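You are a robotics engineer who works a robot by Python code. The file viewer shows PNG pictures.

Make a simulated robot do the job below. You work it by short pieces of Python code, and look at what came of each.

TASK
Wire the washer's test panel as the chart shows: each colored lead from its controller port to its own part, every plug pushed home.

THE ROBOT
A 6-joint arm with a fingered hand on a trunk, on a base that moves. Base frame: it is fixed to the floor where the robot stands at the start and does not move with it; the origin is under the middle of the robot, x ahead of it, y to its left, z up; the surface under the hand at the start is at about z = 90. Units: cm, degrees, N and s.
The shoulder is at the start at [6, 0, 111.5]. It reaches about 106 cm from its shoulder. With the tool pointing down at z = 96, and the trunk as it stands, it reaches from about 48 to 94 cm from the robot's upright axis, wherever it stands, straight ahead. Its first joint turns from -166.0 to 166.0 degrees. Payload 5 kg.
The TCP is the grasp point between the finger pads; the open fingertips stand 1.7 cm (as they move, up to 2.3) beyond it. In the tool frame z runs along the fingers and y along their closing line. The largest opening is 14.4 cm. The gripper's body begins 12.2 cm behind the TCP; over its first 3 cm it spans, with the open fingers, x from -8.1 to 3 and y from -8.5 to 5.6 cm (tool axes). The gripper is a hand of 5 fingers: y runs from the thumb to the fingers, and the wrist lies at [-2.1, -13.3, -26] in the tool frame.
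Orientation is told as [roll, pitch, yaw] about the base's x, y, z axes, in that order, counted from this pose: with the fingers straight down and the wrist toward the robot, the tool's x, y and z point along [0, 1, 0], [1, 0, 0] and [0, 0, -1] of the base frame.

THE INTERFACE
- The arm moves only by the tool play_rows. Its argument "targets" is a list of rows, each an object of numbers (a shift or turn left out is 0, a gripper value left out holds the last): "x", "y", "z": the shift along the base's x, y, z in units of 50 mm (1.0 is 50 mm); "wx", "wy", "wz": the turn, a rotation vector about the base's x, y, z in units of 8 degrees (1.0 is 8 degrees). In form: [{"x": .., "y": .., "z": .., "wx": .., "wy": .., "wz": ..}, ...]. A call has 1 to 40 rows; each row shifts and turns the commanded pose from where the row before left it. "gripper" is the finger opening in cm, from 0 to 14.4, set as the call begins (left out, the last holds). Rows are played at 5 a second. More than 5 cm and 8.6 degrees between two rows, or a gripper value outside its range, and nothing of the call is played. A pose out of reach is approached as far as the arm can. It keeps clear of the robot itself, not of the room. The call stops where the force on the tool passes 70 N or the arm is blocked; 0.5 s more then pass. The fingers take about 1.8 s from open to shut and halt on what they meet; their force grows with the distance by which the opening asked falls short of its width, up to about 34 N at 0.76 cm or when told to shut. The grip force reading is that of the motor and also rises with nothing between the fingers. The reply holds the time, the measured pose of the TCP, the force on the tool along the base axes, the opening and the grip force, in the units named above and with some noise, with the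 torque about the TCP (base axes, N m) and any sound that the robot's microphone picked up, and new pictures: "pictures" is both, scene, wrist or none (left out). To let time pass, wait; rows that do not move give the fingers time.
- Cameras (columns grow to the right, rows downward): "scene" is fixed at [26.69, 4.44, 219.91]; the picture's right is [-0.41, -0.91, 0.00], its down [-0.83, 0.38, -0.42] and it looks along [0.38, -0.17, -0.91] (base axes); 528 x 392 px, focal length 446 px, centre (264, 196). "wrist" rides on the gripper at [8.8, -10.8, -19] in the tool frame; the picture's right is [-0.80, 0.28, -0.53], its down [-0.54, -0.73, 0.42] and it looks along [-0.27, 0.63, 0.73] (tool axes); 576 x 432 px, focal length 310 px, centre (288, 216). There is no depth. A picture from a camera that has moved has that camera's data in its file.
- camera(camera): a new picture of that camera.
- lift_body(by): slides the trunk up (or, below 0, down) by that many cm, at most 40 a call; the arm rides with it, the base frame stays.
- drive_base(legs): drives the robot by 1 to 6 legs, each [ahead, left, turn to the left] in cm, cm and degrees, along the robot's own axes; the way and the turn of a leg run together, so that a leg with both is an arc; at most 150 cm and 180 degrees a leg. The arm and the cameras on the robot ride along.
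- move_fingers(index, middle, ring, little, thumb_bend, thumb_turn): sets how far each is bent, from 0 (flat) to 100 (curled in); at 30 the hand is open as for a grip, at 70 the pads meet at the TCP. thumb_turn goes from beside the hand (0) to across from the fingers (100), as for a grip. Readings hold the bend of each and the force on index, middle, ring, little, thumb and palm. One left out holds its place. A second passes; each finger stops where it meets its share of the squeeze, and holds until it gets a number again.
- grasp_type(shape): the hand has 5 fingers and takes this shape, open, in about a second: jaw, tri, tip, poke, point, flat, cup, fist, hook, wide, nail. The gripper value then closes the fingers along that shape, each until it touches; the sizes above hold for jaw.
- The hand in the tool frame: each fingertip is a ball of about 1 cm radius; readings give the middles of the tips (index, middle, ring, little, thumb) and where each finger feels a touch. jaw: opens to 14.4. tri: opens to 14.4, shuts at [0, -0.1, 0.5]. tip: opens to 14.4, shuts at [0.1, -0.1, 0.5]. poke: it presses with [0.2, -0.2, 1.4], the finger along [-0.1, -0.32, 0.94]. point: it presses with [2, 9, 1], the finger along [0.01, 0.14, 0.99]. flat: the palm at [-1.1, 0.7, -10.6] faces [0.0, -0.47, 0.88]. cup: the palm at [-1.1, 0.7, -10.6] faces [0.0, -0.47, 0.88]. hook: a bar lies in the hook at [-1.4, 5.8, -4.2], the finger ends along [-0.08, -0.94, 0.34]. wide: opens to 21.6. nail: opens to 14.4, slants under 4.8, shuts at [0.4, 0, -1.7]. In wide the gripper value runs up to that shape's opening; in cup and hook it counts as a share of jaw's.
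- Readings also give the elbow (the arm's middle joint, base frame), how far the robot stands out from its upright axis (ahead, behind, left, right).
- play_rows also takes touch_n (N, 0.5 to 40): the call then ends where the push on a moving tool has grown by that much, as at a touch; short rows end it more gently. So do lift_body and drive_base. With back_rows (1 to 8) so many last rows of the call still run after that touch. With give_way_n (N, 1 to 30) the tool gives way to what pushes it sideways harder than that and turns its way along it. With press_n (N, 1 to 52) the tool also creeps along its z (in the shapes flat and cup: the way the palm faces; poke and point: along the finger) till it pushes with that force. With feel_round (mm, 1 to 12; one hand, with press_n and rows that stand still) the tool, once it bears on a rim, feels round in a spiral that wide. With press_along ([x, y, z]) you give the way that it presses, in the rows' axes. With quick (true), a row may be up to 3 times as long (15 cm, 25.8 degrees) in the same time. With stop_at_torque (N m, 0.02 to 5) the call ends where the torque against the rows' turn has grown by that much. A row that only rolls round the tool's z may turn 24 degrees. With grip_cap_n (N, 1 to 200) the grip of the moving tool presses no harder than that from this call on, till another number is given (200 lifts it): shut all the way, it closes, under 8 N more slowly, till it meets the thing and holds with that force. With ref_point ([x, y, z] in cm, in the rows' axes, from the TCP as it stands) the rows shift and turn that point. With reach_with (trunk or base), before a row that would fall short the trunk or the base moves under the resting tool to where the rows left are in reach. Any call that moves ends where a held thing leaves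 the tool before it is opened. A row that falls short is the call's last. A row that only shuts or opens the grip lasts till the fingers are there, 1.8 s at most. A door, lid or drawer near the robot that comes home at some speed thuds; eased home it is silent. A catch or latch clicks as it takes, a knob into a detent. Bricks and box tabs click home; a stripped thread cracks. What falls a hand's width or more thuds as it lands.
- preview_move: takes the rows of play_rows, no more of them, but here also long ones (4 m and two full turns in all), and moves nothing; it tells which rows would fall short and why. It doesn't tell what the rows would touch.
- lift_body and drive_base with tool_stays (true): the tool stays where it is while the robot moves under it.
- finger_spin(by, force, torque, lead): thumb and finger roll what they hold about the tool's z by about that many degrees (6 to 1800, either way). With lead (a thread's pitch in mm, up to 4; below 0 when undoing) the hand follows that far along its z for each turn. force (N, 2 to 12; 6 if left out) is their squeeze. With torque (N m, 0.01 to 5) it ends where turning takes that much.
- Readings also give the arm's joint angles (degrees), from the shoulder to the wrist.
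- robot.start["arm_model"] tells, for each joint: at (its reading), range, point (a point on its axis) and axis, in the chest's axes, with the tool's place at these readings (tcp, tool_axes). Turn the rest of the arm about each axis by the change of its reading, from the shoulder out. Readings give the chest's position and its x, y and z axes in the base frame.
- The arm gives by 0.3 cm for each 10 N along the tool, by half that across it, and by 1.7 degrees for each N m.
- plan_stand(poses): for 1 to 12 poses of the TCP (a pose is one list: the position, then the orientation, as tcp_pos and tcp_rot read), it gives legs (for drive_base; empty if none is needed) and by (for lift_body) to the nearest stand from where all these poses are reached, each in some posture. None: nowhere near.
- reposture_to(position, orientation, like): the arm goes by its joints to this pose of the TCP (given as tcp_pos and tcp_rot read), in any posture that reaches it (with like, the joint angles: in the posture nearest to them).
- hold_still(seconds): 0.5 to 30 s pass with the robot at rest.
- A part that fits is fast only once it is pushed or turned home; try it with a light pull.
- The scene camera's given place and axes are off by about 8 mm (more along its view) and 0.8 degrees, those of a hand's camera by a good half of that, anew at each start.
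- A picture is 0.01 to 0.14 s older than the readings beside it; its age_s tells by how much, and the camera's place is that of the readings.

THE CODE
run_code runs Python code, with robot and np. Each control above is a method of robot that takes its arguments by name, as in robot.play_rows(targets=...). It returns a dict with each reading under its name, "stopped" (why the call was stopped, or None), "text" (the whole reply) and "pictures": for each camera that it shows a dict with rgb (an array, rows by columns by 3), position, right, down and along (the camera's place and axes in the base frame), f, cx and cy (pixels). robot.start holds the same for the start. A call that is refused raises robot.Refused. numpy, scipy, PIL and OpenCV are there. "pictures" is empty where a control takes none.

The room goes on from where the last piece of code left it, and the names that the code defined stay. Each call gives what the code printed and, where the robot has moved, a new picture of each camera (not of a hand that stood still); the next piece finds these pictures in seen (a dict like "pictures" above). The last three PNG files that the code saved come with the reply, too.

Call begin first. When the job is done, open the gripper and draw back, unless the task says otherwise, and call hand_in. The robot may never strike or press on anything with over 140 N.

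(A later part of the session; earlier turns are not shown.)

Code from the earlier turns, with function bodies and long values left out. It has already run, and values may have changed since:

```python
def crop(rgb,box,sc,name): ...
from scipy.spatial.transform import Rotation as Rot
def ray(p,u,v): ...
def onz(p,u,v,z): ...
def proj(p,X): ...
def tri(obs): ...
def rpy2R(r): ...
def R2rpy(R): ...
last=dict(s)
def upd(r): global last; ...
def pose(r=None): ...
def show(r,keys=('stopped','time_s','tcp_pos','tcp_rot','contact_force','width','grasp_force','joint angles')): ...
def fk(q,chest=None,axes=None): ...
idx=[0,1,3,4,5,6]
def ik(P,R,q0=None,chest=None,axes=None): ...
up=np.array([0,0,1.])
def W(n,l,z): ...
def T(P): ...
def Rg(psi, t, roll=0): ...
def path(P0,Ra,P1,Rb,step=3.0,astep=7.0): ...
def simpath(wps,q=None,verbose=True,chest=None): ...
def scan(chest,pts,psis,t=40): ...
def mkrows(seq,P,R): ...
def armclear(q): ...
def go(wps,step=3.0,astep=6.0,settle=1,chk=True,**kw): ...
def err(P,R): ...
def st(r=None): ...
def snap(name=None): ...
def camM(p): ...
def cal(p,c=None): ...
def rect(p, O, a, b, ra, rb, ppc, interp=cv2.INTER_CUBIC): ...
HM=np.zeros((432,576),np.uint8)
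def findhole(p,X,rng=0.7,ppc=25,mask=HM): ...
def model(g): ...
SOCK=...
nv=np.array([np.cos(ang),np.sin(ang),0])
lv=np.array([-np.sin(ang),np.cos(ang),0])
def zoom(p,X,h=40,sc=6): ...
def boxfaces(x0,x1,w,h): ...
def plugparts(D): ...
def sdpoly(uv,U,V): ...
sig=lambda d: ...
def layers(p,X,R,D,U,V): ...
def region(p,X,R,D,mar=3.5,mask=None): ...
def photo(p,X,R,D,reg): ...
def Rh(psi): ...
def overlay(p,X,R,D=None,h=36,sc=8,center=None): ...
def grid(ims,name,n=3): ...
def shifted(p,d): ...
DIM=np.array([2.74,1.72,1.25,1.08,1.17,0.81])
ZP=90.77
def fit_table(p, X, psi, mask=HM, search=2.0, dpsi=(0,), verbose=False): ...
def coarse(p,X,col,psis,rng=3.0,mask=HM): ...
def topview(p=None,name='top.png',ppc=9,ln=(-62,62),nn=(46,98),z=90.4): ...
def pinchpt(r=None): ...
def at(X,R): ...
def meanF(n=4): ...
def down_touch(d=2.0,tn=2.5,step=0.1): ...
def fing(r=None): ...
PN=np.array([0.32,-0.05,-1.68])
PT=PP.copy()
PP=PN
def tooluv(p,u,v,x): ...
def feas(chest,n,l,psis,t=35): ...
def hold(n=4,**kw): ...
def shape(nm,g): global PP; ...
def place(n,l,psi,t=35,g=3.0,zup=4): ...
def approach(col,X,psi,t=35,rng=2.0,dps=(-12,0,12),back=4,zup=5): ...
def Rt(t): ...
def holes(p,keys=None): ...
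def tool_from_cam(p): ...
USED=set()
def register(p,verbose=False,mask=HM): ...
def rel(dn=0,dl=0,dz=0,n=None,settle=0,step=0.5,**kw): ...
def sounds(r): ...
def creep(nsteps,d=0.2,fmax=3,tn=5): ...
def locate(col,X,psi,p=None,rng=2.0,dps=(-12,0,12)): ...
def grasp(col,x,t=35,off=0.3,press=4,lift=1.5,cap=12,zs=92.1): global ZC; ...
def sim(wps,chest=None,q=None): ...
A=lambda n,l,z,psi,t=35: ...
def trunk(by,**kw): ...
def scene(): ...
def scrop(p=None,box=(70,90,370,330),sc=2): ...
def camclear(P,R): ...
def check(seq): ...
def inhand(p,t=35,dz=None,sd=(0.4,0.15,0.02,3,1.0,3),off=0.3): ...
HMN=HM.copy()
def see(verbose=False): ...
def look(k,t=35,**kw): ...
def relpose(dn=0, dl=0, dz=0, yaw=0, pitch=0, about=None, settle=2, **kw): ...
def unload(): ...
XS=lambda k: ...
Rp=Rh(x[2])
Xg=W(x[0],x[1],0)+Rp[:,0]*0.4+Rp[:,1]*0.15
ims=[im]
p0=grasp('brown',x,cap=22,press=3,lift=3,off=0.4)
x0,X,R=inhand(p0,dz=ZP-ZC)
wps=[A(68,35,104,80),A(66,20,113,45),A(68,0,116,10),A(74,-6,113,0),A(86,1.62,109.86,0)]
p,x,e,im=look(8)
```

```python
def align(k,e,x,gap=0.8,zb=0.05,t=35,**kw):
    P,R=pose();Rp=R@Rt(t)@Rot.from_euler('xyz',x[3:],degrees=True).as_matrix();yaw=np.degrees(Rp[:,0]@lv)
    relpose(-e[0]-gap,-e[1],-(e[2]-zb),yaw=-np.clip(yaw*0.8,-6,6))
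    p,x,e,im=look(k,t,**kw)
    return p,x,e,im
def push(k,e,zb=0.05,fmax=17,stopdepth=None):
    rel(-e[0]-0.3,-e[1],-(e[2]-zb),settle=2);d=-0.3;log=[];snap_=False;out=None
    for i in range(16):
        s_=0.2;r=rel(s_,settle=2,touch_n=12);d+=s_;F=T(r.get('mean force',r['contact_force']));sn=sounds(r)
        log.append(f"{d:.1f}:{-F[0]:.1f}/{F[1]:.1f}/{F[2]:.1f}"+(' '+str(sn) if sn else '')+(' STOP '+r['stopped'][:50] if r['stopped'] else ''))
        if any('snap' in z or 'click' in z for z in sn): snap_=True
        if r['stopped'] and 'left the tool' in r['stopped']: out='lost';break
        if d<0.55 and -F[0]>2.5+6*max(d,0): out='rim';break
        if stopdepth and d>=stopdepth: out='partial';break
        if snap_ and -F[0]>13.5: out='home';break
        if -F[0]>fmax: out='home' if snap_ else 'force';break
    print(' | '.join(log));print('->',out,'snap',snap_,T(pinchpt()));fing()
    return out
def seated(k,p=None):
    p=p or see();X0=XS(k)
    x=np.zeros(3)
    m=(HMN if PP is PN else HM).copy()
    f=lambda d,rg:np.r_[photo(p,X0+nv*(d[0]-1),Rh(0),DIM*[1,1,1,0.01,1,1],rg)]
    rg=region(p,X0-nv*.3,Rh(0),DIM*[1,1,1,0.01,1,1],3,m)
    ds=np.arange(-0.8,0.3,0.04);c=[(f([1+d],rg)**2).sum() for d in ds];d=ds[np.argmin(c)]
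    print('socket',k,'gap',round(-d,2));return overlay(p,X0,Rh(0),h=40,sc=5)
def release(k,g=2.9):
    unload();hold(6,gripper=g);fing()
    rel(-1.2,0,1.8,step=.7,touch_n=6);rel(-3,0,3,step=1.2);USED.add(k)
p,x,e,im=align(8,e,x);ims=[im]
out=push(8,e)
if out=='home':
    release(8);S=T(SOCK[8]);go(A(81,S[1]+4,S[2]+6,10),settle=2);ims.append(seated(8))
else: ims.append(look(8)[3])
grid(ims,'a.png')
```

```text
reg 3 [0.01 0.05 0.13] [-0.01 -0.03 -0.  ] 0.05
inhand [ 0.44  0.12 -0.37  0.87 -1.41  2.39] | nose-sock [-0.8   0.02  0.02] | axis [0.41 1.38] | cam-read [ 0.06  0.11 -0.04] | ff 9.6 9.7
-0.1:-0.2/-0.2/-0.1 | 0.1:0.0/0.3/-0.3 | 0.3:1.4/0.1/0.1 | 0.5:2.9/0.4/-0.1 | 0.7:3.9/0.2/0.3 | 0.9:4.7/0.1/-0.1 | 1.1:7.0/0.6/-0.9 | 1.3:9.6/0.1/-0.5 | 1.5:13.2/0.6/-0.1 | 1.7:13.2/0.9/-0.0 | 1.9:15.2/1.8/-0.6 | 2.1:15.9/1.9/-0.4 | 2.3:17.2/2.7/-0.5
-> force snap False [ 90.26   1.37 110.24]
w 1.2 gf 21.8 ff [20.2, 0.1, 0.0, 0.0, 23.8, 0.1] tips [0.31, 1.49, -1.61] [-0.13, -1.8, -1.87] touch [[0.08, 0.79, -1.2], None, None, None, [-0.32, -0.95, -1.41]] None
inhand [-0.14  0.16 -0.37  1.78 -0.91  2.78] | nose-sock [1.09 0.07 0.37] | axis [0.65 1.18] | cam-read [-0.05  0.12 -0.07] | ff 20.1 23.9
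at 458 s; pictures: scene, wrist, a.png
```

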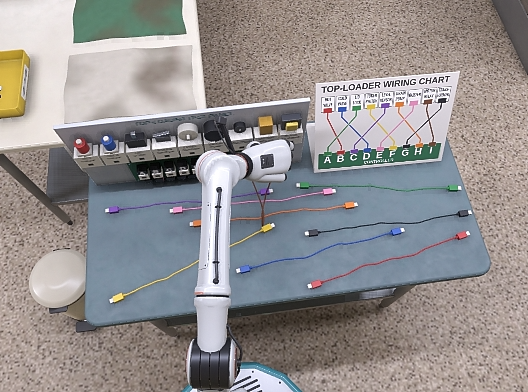

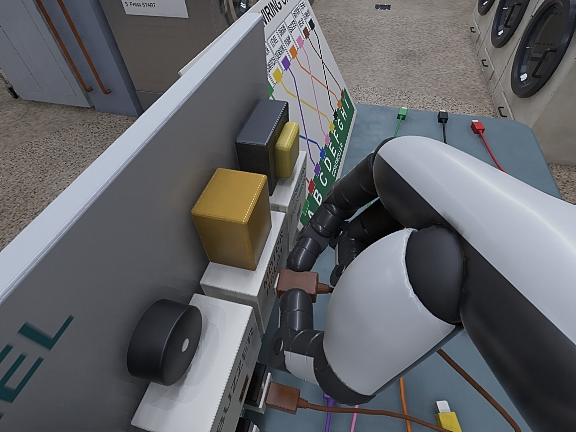

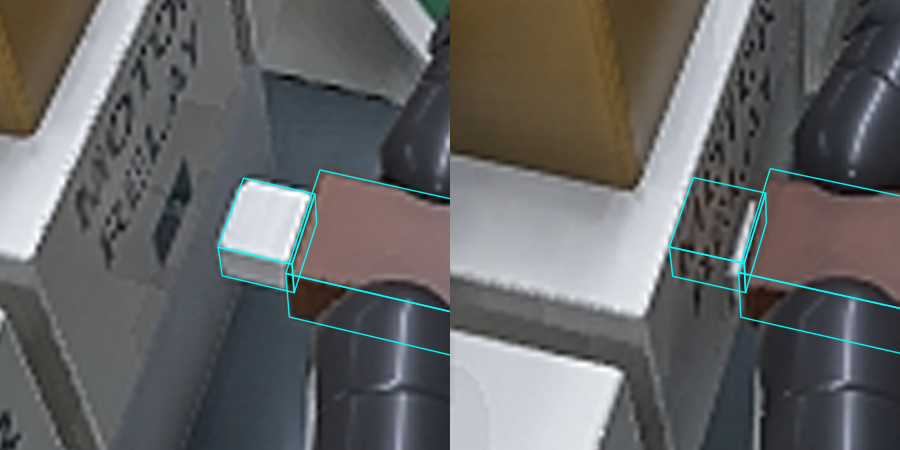

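```python
print(last['text'])
unload();fing()
p,x,e,im=look(8)
grid([im,zoom(p,SOCK[8],60,4)[15:465,15:465]],'a.png')
```

```text
time_s: 457.7
tcp_pos: [87.75, -24.04, 108.68]
tcp_rot: [35.3, 0.2, -108.3]
contact_force: [-16.1, 6.9, -0.3]
mean force: [-15.85, 7.05, -0.09]
moment: [-0.02, -0.15, -0.01]
width: 1.2
grasp_force: 21.2
shape: nail
bend: [74.0, 100.0, 100.0, 100.0, 50.0, 100.0]
finger forces: [20.1, 0.0, 0.0, 0.0, 23.9, 0.0]
fingertips: [[0.31, 1.49, -1.61], [-1.22, -0.32, -8.32], [-3.5, -0.5, -9.41], [-5.34, -0.74, -10.13], [-0.13, -1.8, -1.87]]
touch: [[0.16, 0.82, -1.17], -, -, -, [-0.23, -0.91, -1.43]]
joint angles: [24.1, 26.1, 0.0, 55.3, -59.1, 77.2, 80.2]
elbow: [39.4, 10.5, 118.84]
joints allow a turn about the tool's z of: [20.0, -50.0]
trunk travel left (down, up): [-29.5, 29.5]
robot x, y, heading: [16.03, 18.14, 0.1]
stands out: [73.4, 31.9, 31.9, 48.7]
chest position: [15.99, 18.13, 88.6]
chest axes: [[1.0, -0.0014, 0.0001], [0.0014, 1.0, -0.0001], [-0.0001, 0.0001, 1.0]]
unloaded [-1.42  2.47  1.98] [ 90.12   1.54 109.98]
w 1.09 gf 22.0 ff [18.8, 0.1, 0.1, 0.1, 21.4, 0.0] tips [0.34, 1.37, -1.6] [0.28, -1.85, -1.78] touch [[0.26, 0.79, -1.25], None, None, None, [0.05, -1.07, -1.4]] None
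inhand [ 0.03  0.17 -0.37 -0.46 -0.58  0.86] | nose-sock [ 1.15 -0.14  0.16] | axis [-0.92  0.66] | cam-read [-0.01 -0.19 -0.  ] | ff 18.9 21.4
at 462 s; pictures: scene, wrist, a.png
```

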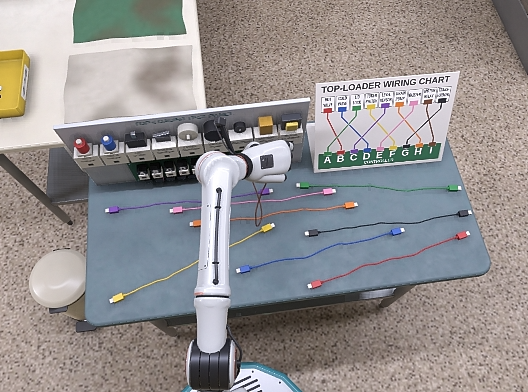

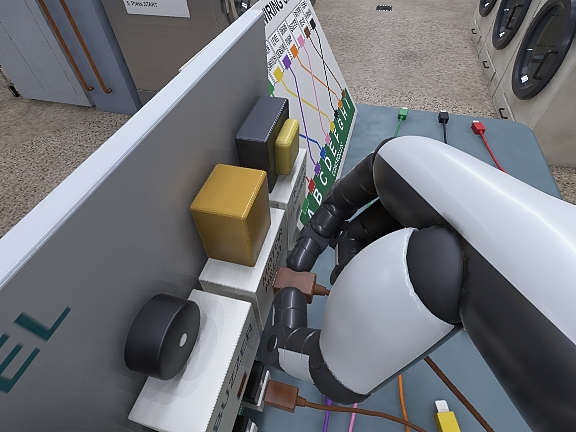

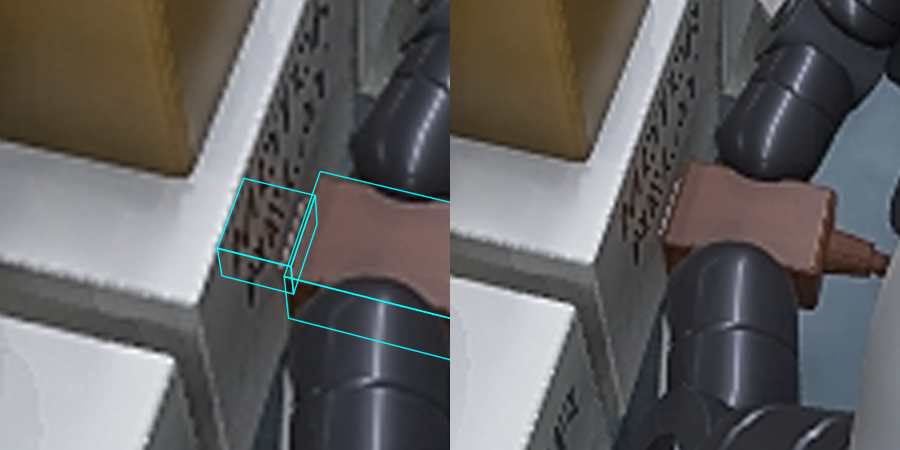

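```python
HEARD=[]
def upd(r):
    global last
    last=r
    for z in sounds(r): HEARD.append((r['time_s'],z));print('   [%s at %.1f]'%(z,r['time_s']))
    return r
hold(6,gripper=2.9);fing()
rel(-1.2,0,1.8,step=.7,touch_n=6);rel(-3,0,2,step=1.2);USED.add(8)
go(A(83,5,112,10),settle=2);p=see(True);ims=[seated(8,p),zoom(p,XS(8),40,5),seated('I',p)]
grid(ims,'a.png')
```

```text
w 3.14 gf 0.2 ff [0.0, 0.0, 0.0, 0.1, 0.0, 0.0] tips [0.28, 2.59, -1.65] [0.28, -2.55, -1.76] touch None None
reg 5 [-0.12  0.03 -0.04] [-0.    0.03 -0.05] 0.02
socket 8 gap 0.04
socket I gap -0.0
at 469 s; pictures: scene, wrist, a.png
```

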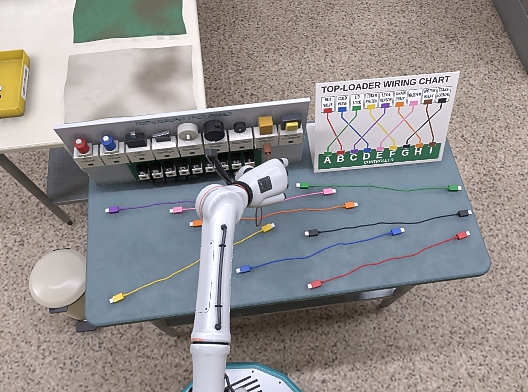

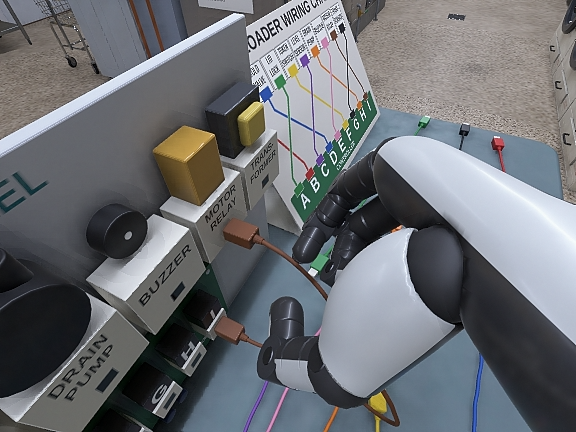

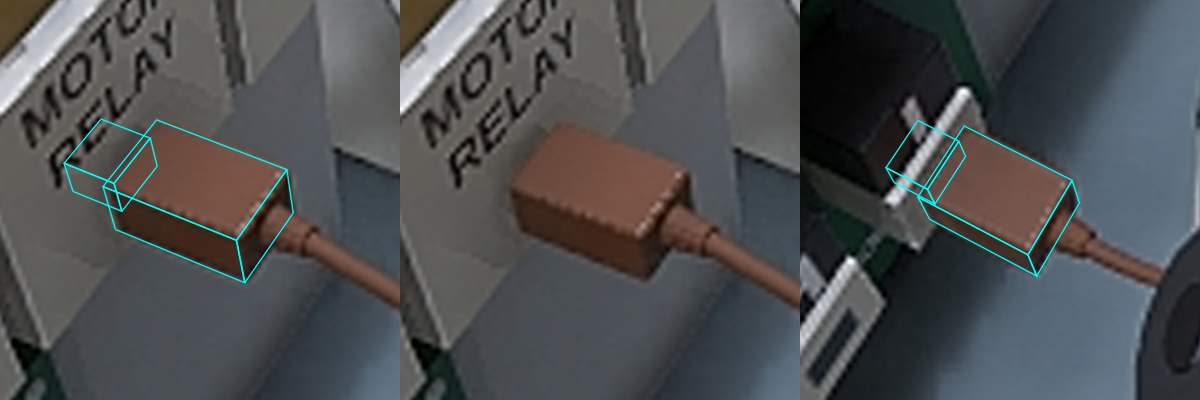

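```python
def regrip(k,gap,t=35,off=0.65,g=2.6,cap=25,dz=0.1,side=0.0):
    global ZC
    S=T(SOCK[k]);n=S[0]-gap-DIM[0]/2-off
    go(A(n-1.0,S[1]+side,S[2]+3.2,0,t),step=1.5,settle=3,gripper=g)
    p=see(True);cur=T(p['P']+p['R']@PP);cur=(cur+T(pinchpt()))/2
    d=np.array([n,S[1]+side,S[2]+dz])-cur
    rel(d[0],d[1],d[2]+1.8,settle=1,touch_n=4);r=rel(0,0,-1.8,step=.3,settle=2,touch_n=4)
    print('regrip at',T(pinchpt()-SOCK[k]),T(r.get('mean force',r['contact_force'])),r['stopped']);fing()
    if r['stopped']: raise RuntimeError('touched')
    r=hold(8,gripper=0,grip_cap_n=cap);print('closed F',T(r['mean force']));fing()
    ZC=ZP+dz-0.08
def pushhome(k,fmax=17,steps=12):
    log=[];snap_=False;out=None;d=0
    for i in range(steps):
        r=rel(0.2,settle=2,touch_n=12);d+=.2;F=T(r.get('mean force',r['contact_force']));sn=sounds(r)
        log.append(f"{d:.1f}:{-F[0]:.1f}/{F[1]:.1f}/{F[2]:.1f}"+(' STOP '+r['stopped'][:50] if r['stopped'] else ''))
        if any('snap' in z or 'click' in z for z in sn): snap_=True
        if r['stopped'] and 'left the tool' in r['stopped']: out='lost';break
        if snap_ and -F[0]>13.5: out='home';break
        if -F[0]>fmax: out='home' if snap_ else 'force';break
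    print(' | '.join(log));print('->',out,'snap',snap_,T(pinchpt()-SOCK[k]));fing()
    return out
go(A(80,3,117,0));shape('tip',2.6)
regrip(8,0.05)
p=see();ims=[zoom(p,pinchpt(),45,5)]
pushhome(8,fmax=16)
p=see();ims.append(zoom(p,pinchpt(),45,5));grid(ims,'a.png')
```

```text
reg 2 [-0.02  0.08  0.13] [ 0.01 -0.   -0.  ] 0.01
regrip at [-1.98  0.04 -0.02] [ 0.26 -0.25 -0.29] None
w 2.56 gf 0.0 ff [0.0, 0.0, 0.0, 0.0, 0.0, 0.1] tips [0.17, 2.12, 0.51] [0.08, -2.56, 0.39] touch None None
closed F [ 0.36  0.22 -0.03]
w 1.13 gf 24.9 ff [23.8, 0.0, 0.0, 0.0, 24.4, 0.1] tips [0.09, 1.45, 0.66] [-0.08, -1.68, 0.3] touch [[0.15, 0.83, 0.5], None, None, None, [0.04, -0.86, 0.39]] None
0.2:3.0/0.3/0.1 | 0.4:8.0/1.8/0.4 | 0.6:12.8/1.9/0.0 | 0.8:16.6/1.9/0.1
-> force snap False [-1.8  -0.07  0.02]
w 1.12 gf 25.3 ff [23.1, 0.0, 0.1, 0.1, 26.0, 0.0] tips [0.05, 1.62, 0.61] [-0.22, -1.72, 0.41] touch [[0.11, 0.95, 0.53], None, None, None, [-0.08, -0.91, 0.42]] None
at 487 s; pictures: scene, wrist, a.png
```

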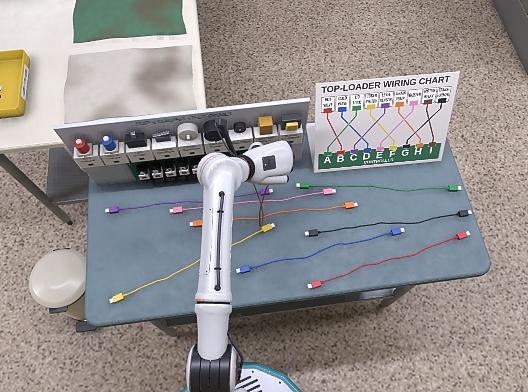

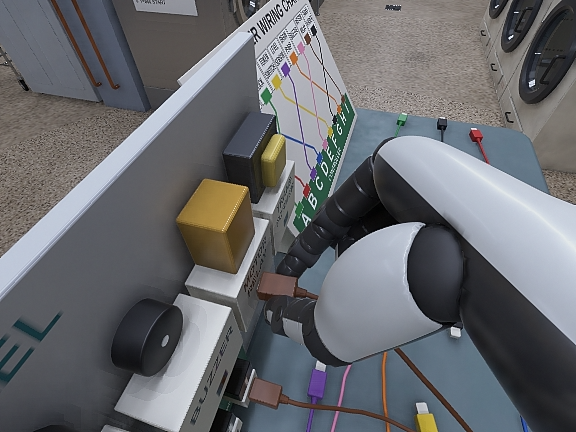

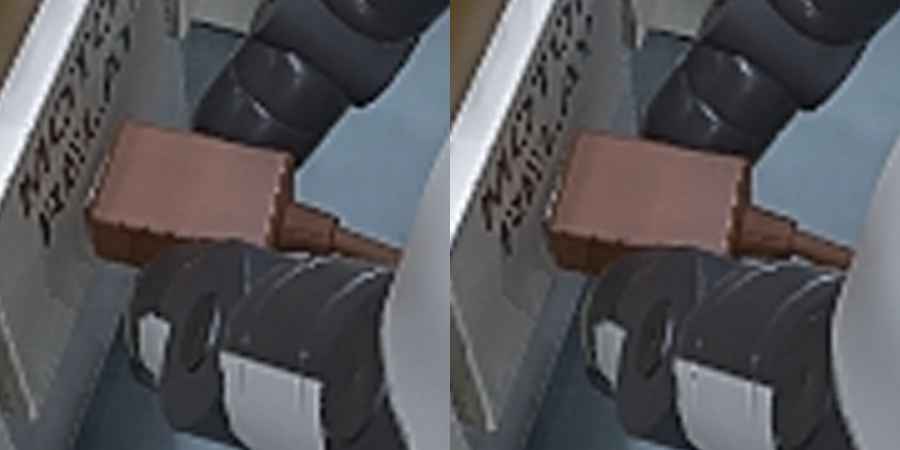

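```python
unload()
for i in range(6):
    r=rel(-0.1,settle=3);F=T(r['mean force']);print(F,T(pinchpt()-SOCK[8]))
    if F[0]>4.5: break
p=see();ims=[zoom(p,pinchpt(),45,5)]
pushhome(8,fmax=13)
release(8,2.6)
go(A(83,5,112,10),settle=2);p=see(True);ims+=[seated(8,p)]
go(A(70,20,110,40));topview();grid([im[:400,:400] for im in ims],'a.png')
```

```text
unloaded [-2.44  2.48 -0.23] [ 89.53   1.75 109.51]
[-1.66  2.33  0.16] [-2.04  0.12  0.03]
[ 0.93  2.61 -0.18] [-2.04 -0.01  0.11]
[ 3.39  2.52 -0.2 ] [-2.05 -0.    0.1 ]
[ 6.64  2.71 -0.24] [-2.24  0.08  0.02]
0.2:-3.1/2.6/0.3 | 0.4:2.3/2.5/-0.2 | 0.6:5.8/2.9/0.5 | 0.8:11.3/3.6/-0.2 | 1.0:14.7/3.7/0.4
-> force snap False [-1.69  0.04  0.09]
w 1.06 gf 24.4 ff [22.4, 0.0, 0.0, 0.1, 26.9, 0.1] tips [0.13, 1.42, 0.62] [-0.05, -1.7, 0.35] touch [[0.09, 0.89, 0.56], None, None, None, [-0.11, -0.84, 0.42]] None
unloaded [0.75 1.93 0.05] [ 89.55   1.58 109.42]
w 2.73 gf 0.1 ff [0.1, 0.1, 0.1, 0.0, 0.1, 0.1] tips [0.08, 2.42, 0.64] [0.03, -2.48, 0.38] touch None None
reg 5 [-0.03 -0.02  0.14] [-0.03 -0.06  0.1 ] 0.02
socket 8 gap -0.0
at 511 s; pictures: scene, wrist, top.png, a.png
```

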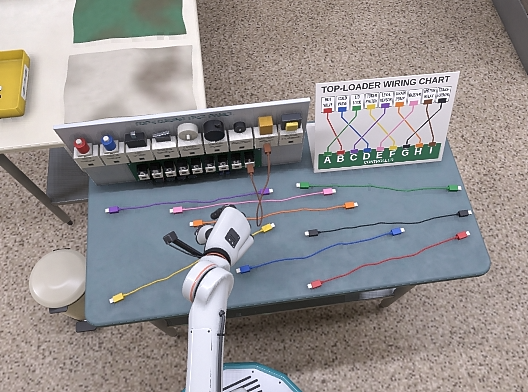

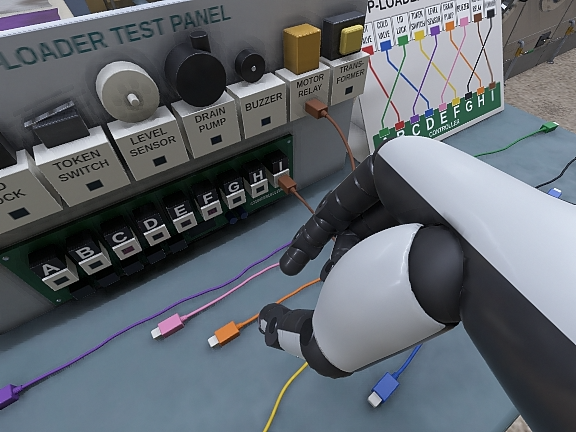

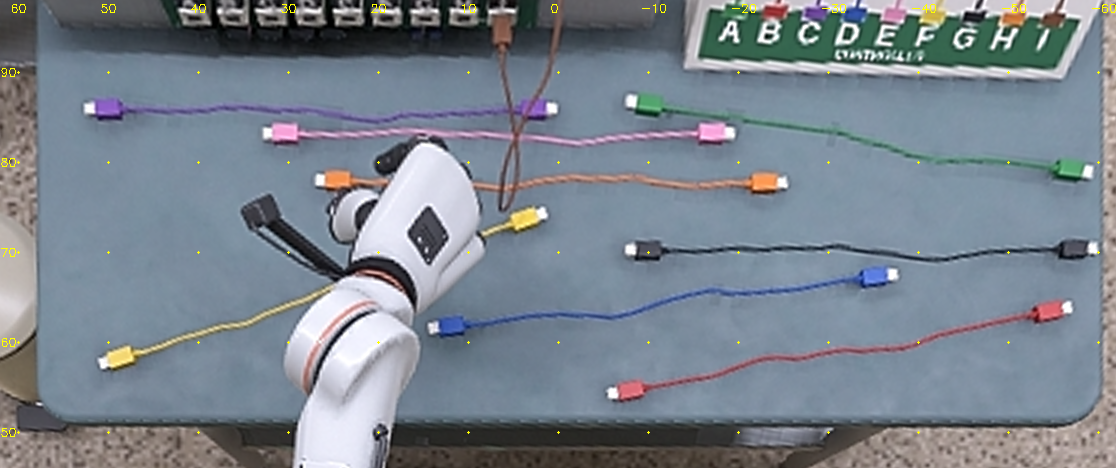

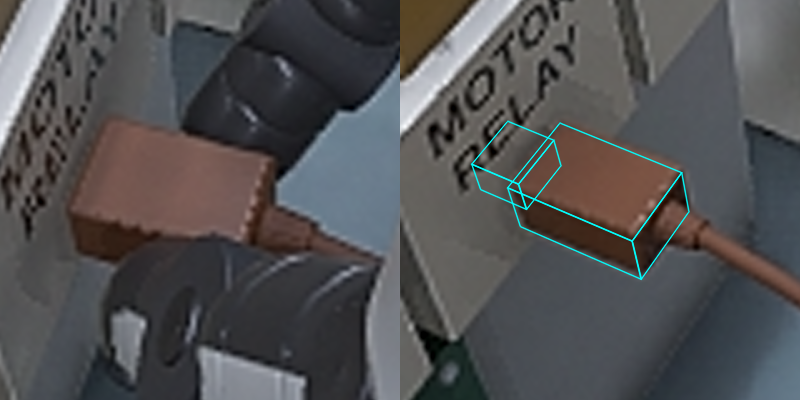

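```python
go(A(74,20,101,80),gripper=3.0)
x,im=approach('orange',W(77.7,24.4,ZP),90);ims=[im]
p0=grasp('orange',x,cap=12,press=5,lift=2,off=0.45)
x0,X,R=inhand(p0,dz=ZP-ZC);print('on table',x0,T(X))
zt=98.48+(ZC-ZP+0.08)
go([A(76,22,97,70),A(76,15,99,25),A(80,10.6,zt,0),A(85,10.6,zt,0)],step=1.5,astep=4,settle=3);st();fing()
p,x,e,im=look('H');grid([im],'a.png')
```

```text
orange at [77.74 24.45 89.99] rms 0.48 score 440
touch z 91.43 closed z 91.26 [-0.13 -0.07]
w 1.34 gf 11.9 ff [11.9, 0.1, 0.1, 0.1, 17.4, 0.0] tips [0.16, 1.63, 0.51] [0.18, -1.77, 0.45] touch [[0.15, 0.84, 0.46], None, None, None, [-0.1, -1.34, 0.77]] None
w 1.46 gf 5.3 ff [5.4, 0.0, 0.0, 0.0, 5.3, 0.0] tips [0.15, 1.63, 0.68] [0.05, -1.74, 0.4] touch [[0.12, 0.92, 0.6], None, None, None, [0.07, -0.92, 0.52]] None
on table [ 0.48 -0.   -0.49  0.62  0.34 -0.4 ] [77.69 24.38 90.83]
t 533.0 TCP [84.68 10.46 99.48] F [0.21 0.4  0.04] w 1.19 gf 5.4 q [ 16.  11.  88. -64.  66. 102.] stop None
w 1.19 gf 5.4 ff [5.7, 0.1, 0.0, 0.0, 5.7, 0.0] tips [0.15, 1.63, 0.68] [0.05, -1.74, 0.4] touch [[0.06, 0.86, 0.65], None, None, None, [0.02, -0.86, 0.65]] None
reg 6 [ 0.02 -0.02 -0.06] [-0.01 -0.03  0.05] 0.01
inhand [ 0.45 -0.03 -0.57 -1.12 -0.32  4.08] | nose-sock [-3.53  0.14  0.04] | axis [4.17 0.12] | cam-read [0.02 0.04 0.04] | ff 5.7 5.7
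at 534 s; pictures: scene, wrist, a.png
```

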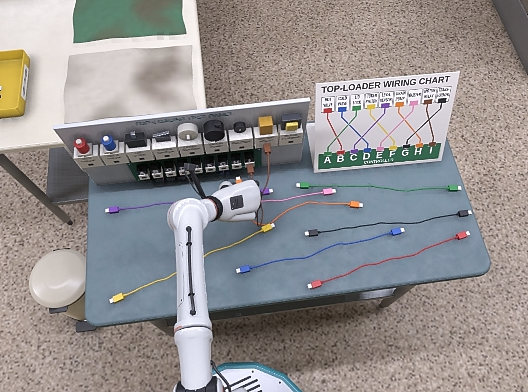

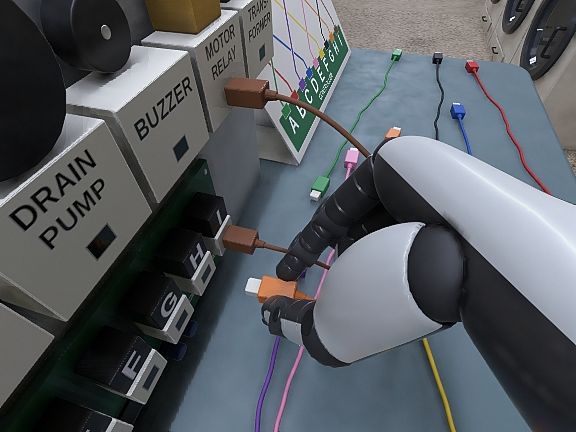

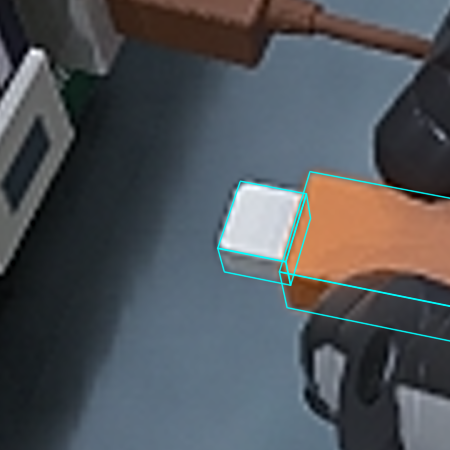

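```python
p,x,e,im=align('H',e,x);ims=[im]
out=push('H',e,stopdepth=0.85)
p=see();ims.append(zoom(p,SOCK['H']-nv*1.5,45,5));grid(ims,'a.png')
```

```text
reg 6 [-0.02  0.05  0.1 ] [-0.12 -0.05 -0.02] 0.03
inhand [ 0.45 -0.03 -0.57 -1.4  -0.58  4.22] | nose-sock [-0.8  -0.02  0.03] | axis [0.68 0.23] | cam-read [0.03 0.02 0.03] | ff 5.6 5.8
-0.1:-0.3/0.3/0.1 | 0.1:-0.0/0.6/0.1 | 0.3:2.2/0.6/0.8 | 0.5:4.7/-0.1/1.2 | 0.7:6.4/-0.0/0.9 | 0.9:6.8/1.4/2.1
-> partial snap False [89.22 10.63 99.18]
w 1.04 gf 11.8 ff [11.4, 0.0, 0.1, 0.1, 13.3, 0.1] tips [0.12, 1.78, 0.55] [-0.17, -1.76, 0.47] touch [[0.03, 1.01, 0.62], None, None, None, [-0.1, -0.83, 0.6]] None
at 542 s; pictures: scene, wrist, a.png
```

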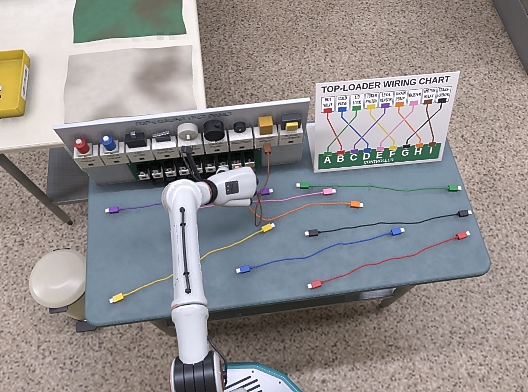

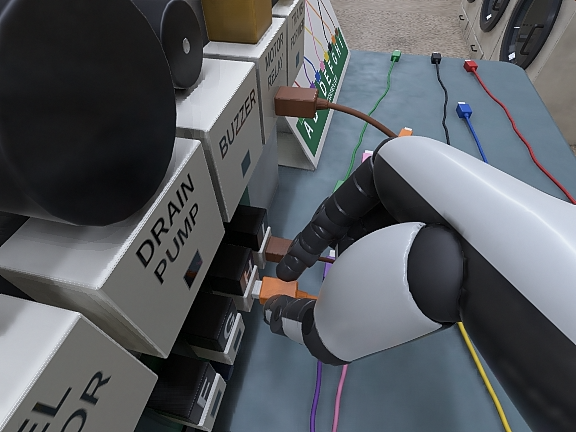

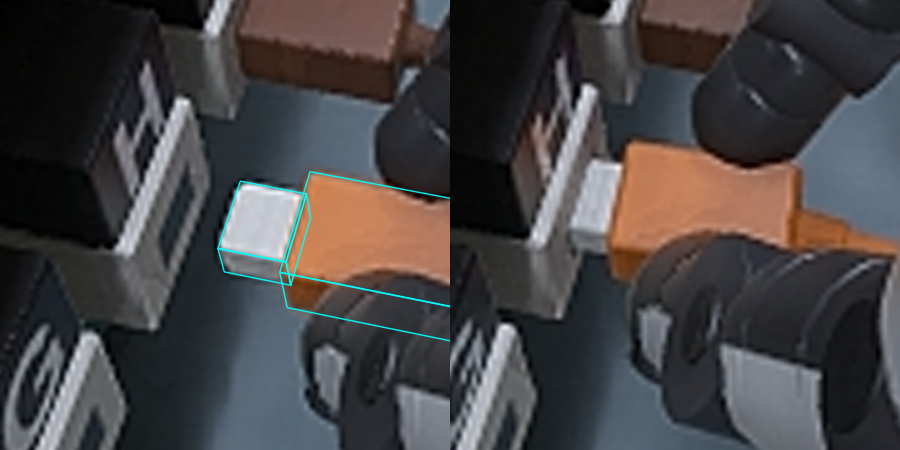

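```python
def pushhome(k,fmax=17,steps=12,dz=0,nz=0):
    log=[];n0=len(HEARD);out=None;d=0
    for i in range(steps):
        r=rel(0.2,0,dz if i<nz else 0,settle=2,touch_n=12);d+=.2;F=T(r.get('mean force',r['contact_force']))
        log.append(f"{d:.1f}:{-F[0]:.1f}/{F[1]:.1f}/{F[2]:.1f} z{pinchpt()[2]-SOCK[k][2]:.2f}"+(' STOP '+r['stopped'][:50] if r['stopped'] else ''))
        snap_=any('snap' in z or 'click' in z for _,z in HEARD[n0:])
        if r['stopped'] and 'left the tool' in r['stopped']: out='lost';break
        if snap_ and -F[0]>13.5: out='home';break
        if -F[0]>fmax: out='home' if snap_ else 'force';break
    print(' | '.join(log));print('->',out,'snap',snap_,T(pinchpt()-SOCK[k]));fing()
    return out
rel(0,0,-0.1,settle=3,grip_cap_n=22,gripper=0);fing();st()
out=pushhome('H',steps=8,dz=-0.05,nz=3)
p=see();grid([zoom(p,SOCK['H']-nv*1.5,45,6)],'a.png')
```

```text
w 1.12 gf 21.6 ff [21.8, 0.0, 0.0, 0.0, 23.9, 0.0] tips [0.07, 1.6, 0.62] [-0.11, -1.61, 0.34] touch [[0.12, 1.06, 0.66], None, None, None, [0.0, -0.84, 0.52]] None
t 542.8 TCP [88.92 10.56 99.58] F [-8.19  1.66  2.38] w 1.12 gf 21.6 q [ 15.  20.  76. -67.  73. 101.] stop None
   [heard: snap at 546.2]
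0.2:10.5/1.8/2.5 z0.78 | 0.4:13.5/2.3/3.3 z0.65 | 0.6:16.3/2.8/4.2 z0.67 | 0.8:12.6/2.2/4.2 z0.67 | 1.0:16.5/2.9/4.1 z0.70
-> home snap True [-1.77 -0.05  0.7 ]
w 1.15 gf 21.7 ff [21.8, 0.0, 0.0, 0.0, 26.0, 0.0] tips [0.07, 1.6, 0.62] [-0.11, -1.61, 0.34] touch [[0.02, 0.98, 0.64], None, None, None, [0.06, -0.78, 0.55]] None
at 548 s; pictures: scene, wrist, a.png
```

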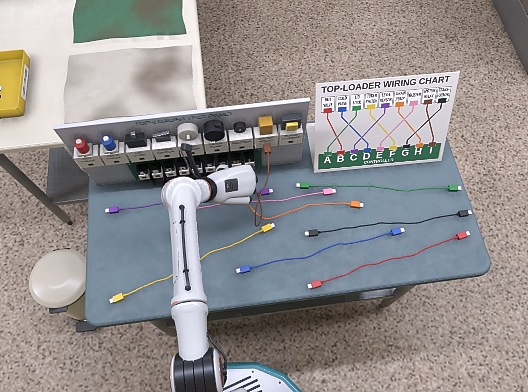

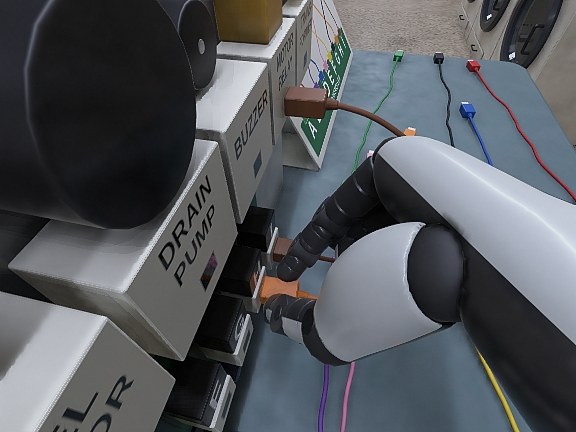

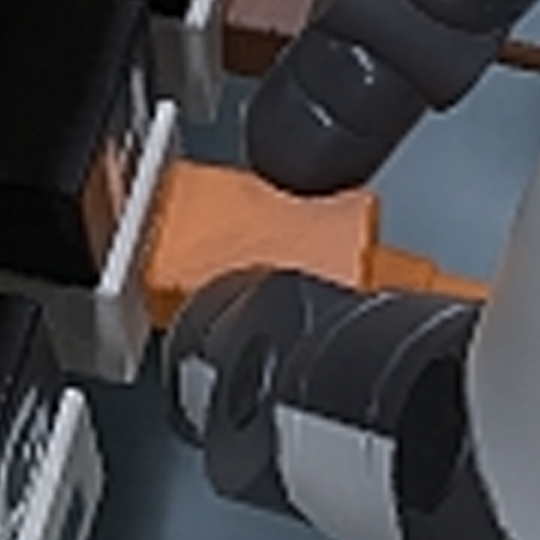

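```python
def release(k,g=None):
    g=g or (2.9 if PP is PN else (2.3 if isinstance(k,str) else 2.6))
    unload();hold(5,gripper=g)
    if max(last['finger forces'])>1: fing()
    r=rel(-0.6,0.1,1.8,step=.5,touch_n=5)
    if r['stopped']: print('release',r['stopped'])
    rel(-2.5,0.8,3,step=1.2);USED.add(k)
def checkseat(k):
    S=T(SOCK[k]);go(A(83,S[1]+4,S[2]+4,10),settle=2);p=see();return seated(k,p)
release('H');grid([checkseat('H')],'a.png')
go(A(72,14,106,45),gripper=3.0);topview();
```

```text
unloaded [-1.9   3.85  2.56] [89.73 10.74 99.03]
w 2.35 gf 0.0 ff [3.2, 0.0, 0.0, 0.1, 0.1, 0.0] tips [0.15, 2.09, 0.59] [0.22, -2.31, 0.39] touch [[-0.09, 3.25, 0.47], None, None, None, None] None
socket H gap 0.04
at 561 s; pictures: scene, wrist, a.png, top.png
```

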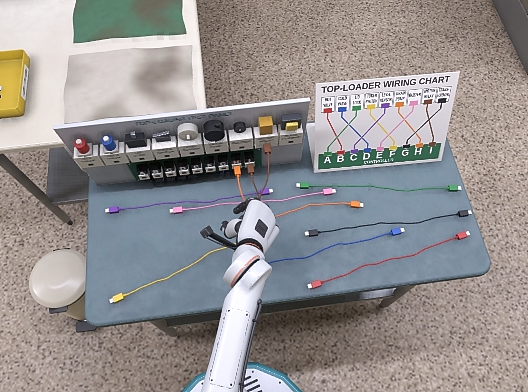

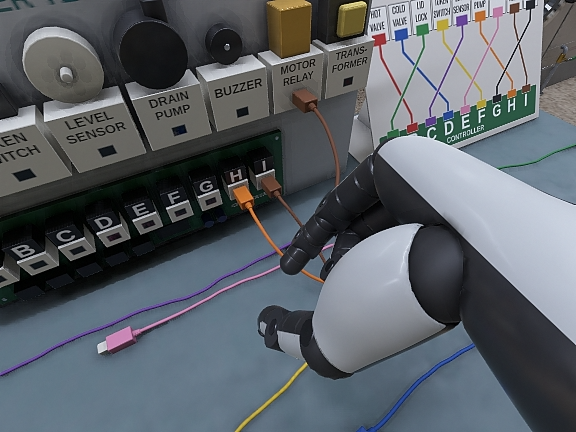

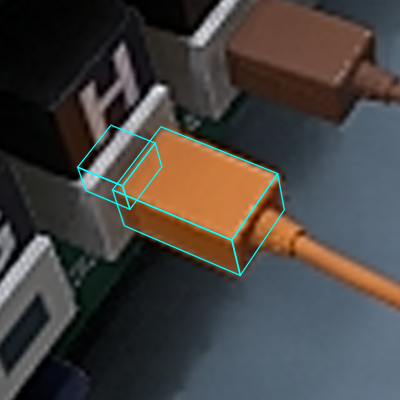

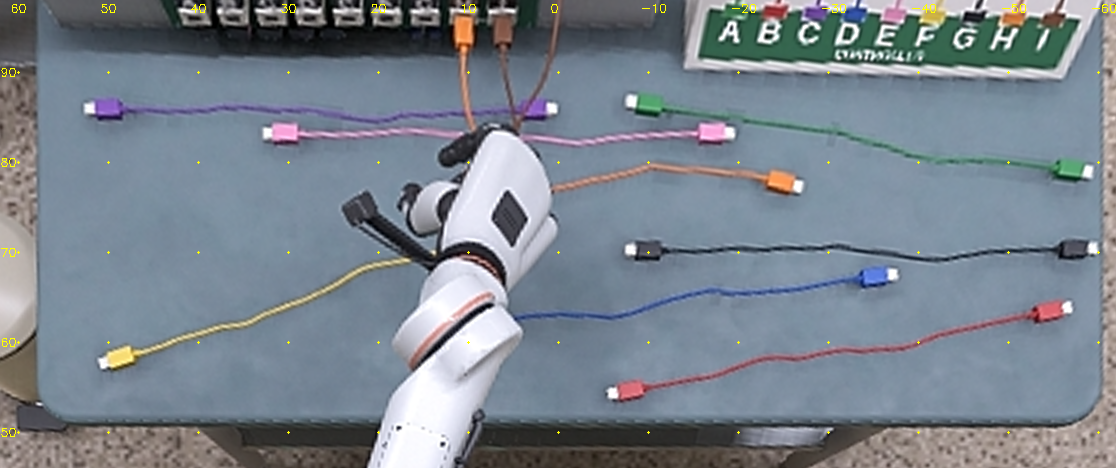

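```python
def release(k,g=None):
    low=isinstance(k,str)
    g=g or (2.9 if PP is PN else (2.15 if low else 2.6))
    unload()
    if low and PP is PT: rel(0,0.25,0,n=3,settle=3,gripper=g)
    else: hold(5,gripper=g)
    if max(last['finger forces'])>1: fing()
    r=rel(-0.4,0.05,1.8,step=.5,touch_n=5)
    if r['stopped']: print('release',r['stopped'])
    rel(-2.5,0.8,3,step=1.2);USED.add(k)
def pick(col,X,psi,t=35,rng=2.0,dps=(-12,0,12),off=None,lift=2):
    hold(3,gripper=2.9 if PP is PN else 3.0)
    x,im=approach(col,X,psi,t,rng=rng,dps=dps)
    if PP is PN: p0=grasp(col,x,t,cap=22,press=3,lift=lift,off=0.65 if off is None else off)
    else: p0=grasp(col,x,t,cap=12,press=5,lift=lift,off=0.5 if off is None else off)
    x0,X,R=inhand(p0,t,dz=ZP-ZC);print('on table',x0)
    return x,im
def zfor(k): return SOCK[k][2]+(ZC-ZP+0.08)
go([A(64,5,104,70),A(66,-12,99,90)])
x,im=pick('black',W(70.06,-9.86,ZP),90.5);ims=[im]
zt=zfor('G')
go([A(66,-3,97,88),A(66,12,99,65),A(72,18,100,25),A(80,14.6,zt,0),A(85,14.6,zt,0)],step=1.5,astep=4,settle=3);st();fing()
p,x,e,im=look('G');ims=[ims[0],im[25:425,25:425]];grid(ims,'a.png')
```

```text
black at [70.04 -9.94 90.45] rms 0.6 score 367
touch z 91.31 closed z 91.27 [-0.02  0.08]
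w 1.45 gf 11.8 ff [10.7, 0.0, 0.0, 0.0, 15.6, 0.0] tips [0.08, 1.45, 0.59] [0.13, -1.98, 0.45] touch [[0.1, 0.73, 0.5], None, None, None, [-0.14, -1.35, 0.76]] None
w 1.34 gf 5.2 ff [4.8, 0.1, 0.0, 0.0, 4.7, 0.1] tips [0.18, 1.5, 0.57] [0.06, -2.0, 0.41] touch [[0.04, 0.7, 0.56], None, None, None, [-0.02, -1.11, 0.5]] None
on table [ 0.47  0.1  -0.5   1.19 -0.65  1.64]
t 586.2 TCP [84.75 14.42 99.66] F [ 0.21 -0.25  0.19] w 1.31 gf 5.2 q [ 11.  12.  88. -67.  70. 105.] stop None
w 1.31 gf 5.2 ff [4.0, 0.0, 0.0, 0.0, 3.9, 0.0] tips [0.18, 1.5, 0.57] [0.08, -2.05, 0.35] touch [[0.05, 0.66, 0.58], None, None, None, [-0.04, -1.12, 0.5]] None
reg 6 [0.05 0.07 0.08] [ 0.07 -0.02  0.04] 0.02
inhand [ 0.51  0.09 -0.58 -0.63 -1.93  3.02] | nose-sock [-3.37  0.15  0.22] | axis [3.09 1.84] | cam-read [ 0.02  0.03 -0.03] | ff 4.0 4.0
at 587 s; pictures: scene, wrist, a.png
```

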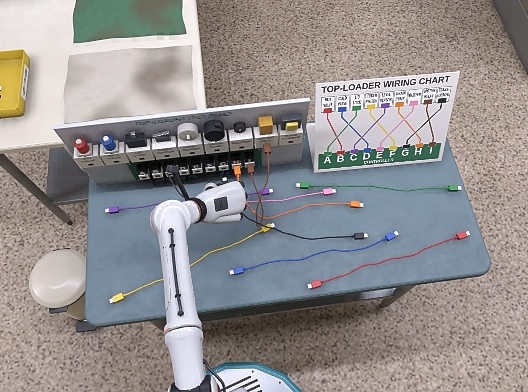

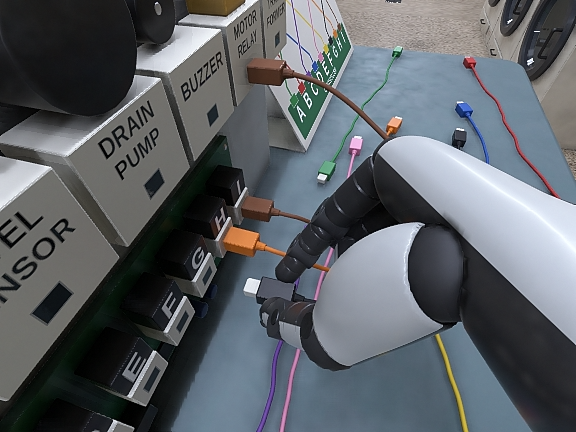

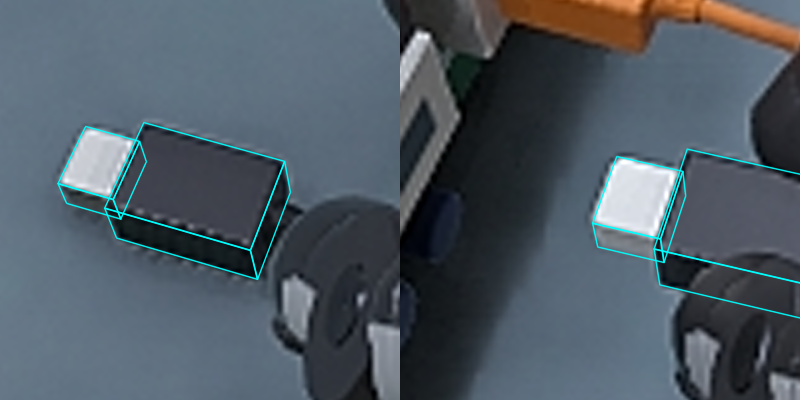

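```python
def insert(k,e,x,zb=0.05):
    p,x,e,im=align(k,e,x,zb=zb);ims=[im[25:425,25:425]]
    out=push(k,e,zb=zb,stopdepth=0.65)
    if out=='partial':
        hold(3,grip_cap_n=22,gripper=0)
        out=pushhome(k,steps=10,fmax=18.5)
    if out=='home':
        release(k);ims.append(checkseat(k))
    else:
        p=see();ims.append(zoom(p,SOCK[k]-nv*1.5,40,5))
    grid(ims,'a.png');return out
insert('G',e,x)
```

```text
reg 7 [-0.07 -0.08  0.05] [ 0.   -0.11  0.07] 0.05
inhand [ 0.52  0.09 -0.58 -0.82 -2.09  3.08] | nose-sock [-0.79 -0.02 -0.02] | axis [0.87 2.22] | cam-read [-0.05  0.05  0.05] | ff 4.1 3.9
-0.1:0.2/-0.2/-0.2 | 0.1:-0.3/-0.2/-0.4 | 0.3:1.8/0.3/0.2 | 0.5:2.8/0.6/0.5 | 0.7:4.5/0.4/1.0
-> partial snap False [89.09 14.48 99.15]
w 1.46 gf 12.0 ff [11.0, 0.0, 0.0, 0.1, 11.9, 0.0] tips [0.12, 1.33, 0.5] [0.1, -1.83, 0.4] touch [[0.05, 0.66, 0.51], None, None, None, [0.04, -1.08, 0.46]] None
   [heard: snap at 598.5]
0.2:5.9/0.5/1.2 z0.61 | 0.4:7.7/0.3/1.5 z0.62 | 0.6:10.0/0.7/2.0 z0.69 | 0.8:13.5/0.8/1.9 z0.68 | 1.0:11.1/1.7/1.4 z0.65 | 1.2:14.1/2.2/1.3 z0.68
-> home snap True [-1.67 -0.04  0.68]
w 1.41 gf 22.3 ff [19.2, 0.1, 0.0, 0.1, 21.8, 0.0] tips [0.12, 1.33, 0.5] [-0.01, -1.82, 0.39] touch [[0.11, 0.66, 0.45], None, None, None, [-0.04, -1.15, 0.53]] None
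unloaded [-1.86  1.7   0.5 ] [89.84 14.55 99.06]
socket G gap -0.04
at 609 s; pictures: scene, wrist, a.png
```

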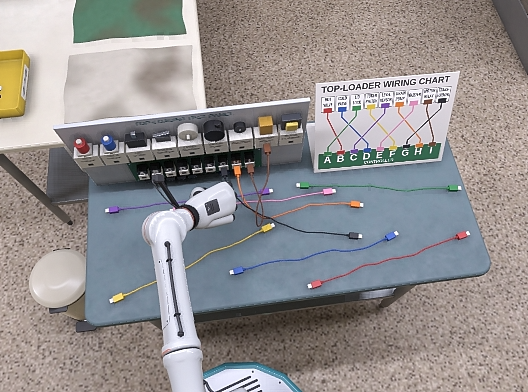

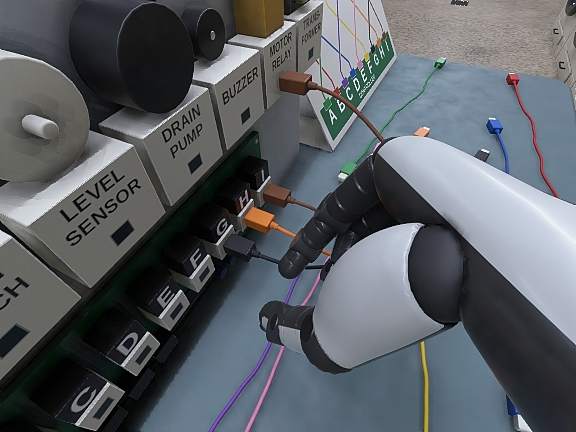

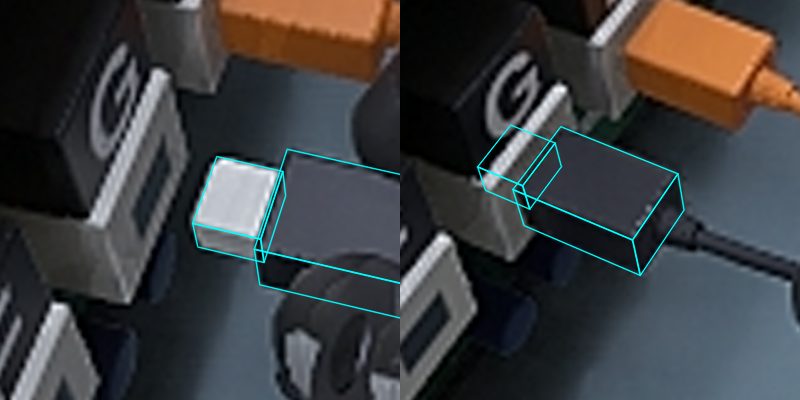

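```python
go(A(72,30,106,30),gripper=3.0)
def sfind(col,n,l,psis=range(-180,180,15),rng=4,p=None):
    p=p or scene();b=coarse(p,W(n,l,ZP),col,psis,rng,mask=None);f=fit_table(p,b[1],b[2],mask=None)
    print(col,'scene',f[0],'rms',round(f[1],2),'score',round(b[0]));return f[0]
topview();xb=sfind('black',68,-22);xo=sfind('orange',77,-25)
def reach(x,t,chests=(88.6,96,104),psi=None):
    for cz in chests:
        ch=np.array([16.1,18.1,cz]);q=np.array([20,10,0,90,-70,70,110.]);psi_=x[2] if psi is None else psi
        for a in np.linspace(0,psi_,8): q,e=ik(*at(W(x[0],x[1],91.2),Rg(a,t)),q,ch)
        P,R,pts=fk(q,ch);print('t',t,'chest',cz,np.round(q[idx]),'err',round(e,2),'wrist',T(pts[5]),'elbow',T(pts[3]),'cam',T(P+R@[8.8,-10.8,-19]))
for t in (35,10): reach(xb,t)
reach(xo,10)
```

```text
black scene [  67.52  -21.84 -104.5 ] rms 0.59 score 283
orange scene [  77.56  -24.45 -105.5 ] rms 0.6 score 326
t 35 chest 88.6 [  41.   55.   32. -116.  164.   94.] err 2.85 wrist [ 81.54  -6.81 111.18] elbow [ 44.53  10.42 105.53] cam [ 76.45 -19.   111.87]
t 35 chest 96 [  41.   63.   28. -115.  164.   96.] err 1.0 wrist [ 83.49  -8.   111.63] elbow [ 46.29   9.47 108.54] cam [ 77.99 -20.02 112.19]
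t 35 chest 104 [  41.   70.   27. -104.  154.  109.] err 0.0 wrist [ 84.6   -8.68 111.71] elbow [ 47.35   8.9  112.72] cam [ 78.89 -20.61 112.24]
t 10 chest 88.6 [ 48.  51.  33. -98. 164.  82.] err 6.33 wrist [ 75.71 -13.83 115.89] elbow [ 41.5    7.69 107.84] cam [ 71.58 -25.57 111.42]
t 10 chest 96 [ 48.  58.  29. -97. 164.  84.] err 4.07 wrist [ 77.84 -15.46 116.65] elbow [ 43.33   6.4  111.2 ] cam [ 73.22 -26.92 111.92]
t 10 chest 104 [ 49.  68.  23. -96. 164.  85.] err 2.23 wrist [ 79.66 -16.84 117.04] elbow [ 45.02   5.23 113.71] cam [ 74.64 -28.06 112.15]
t 10 chest 88.6 [ 46.  61.  17. -99. 164.  83.] err 12.45 wrist [ 78.8  -11.9  115.04] elbow [ 44.66   7.45 102.45] cam [ 75.49 -24.06 111.02]
t 10 chest 96 [ 46.  68.  13. -97. 164.  84.] err 10.68 wrist [ 80.42 -13.17 116.3 ] elbow [ 45.82   6.63 105.84] cam [ 76.71 -25.11 111.97]
t 10 chest 104 [ 46.  74.  12. -87. 155.  95.] err 9.38 wrist [ 81.64 -14.22 117.26] elbow [ 46.49   6.09 110.17] cam [ 77.68 -26.   112.73]
at 611 s; pictures: scene, wrist, top.png
```

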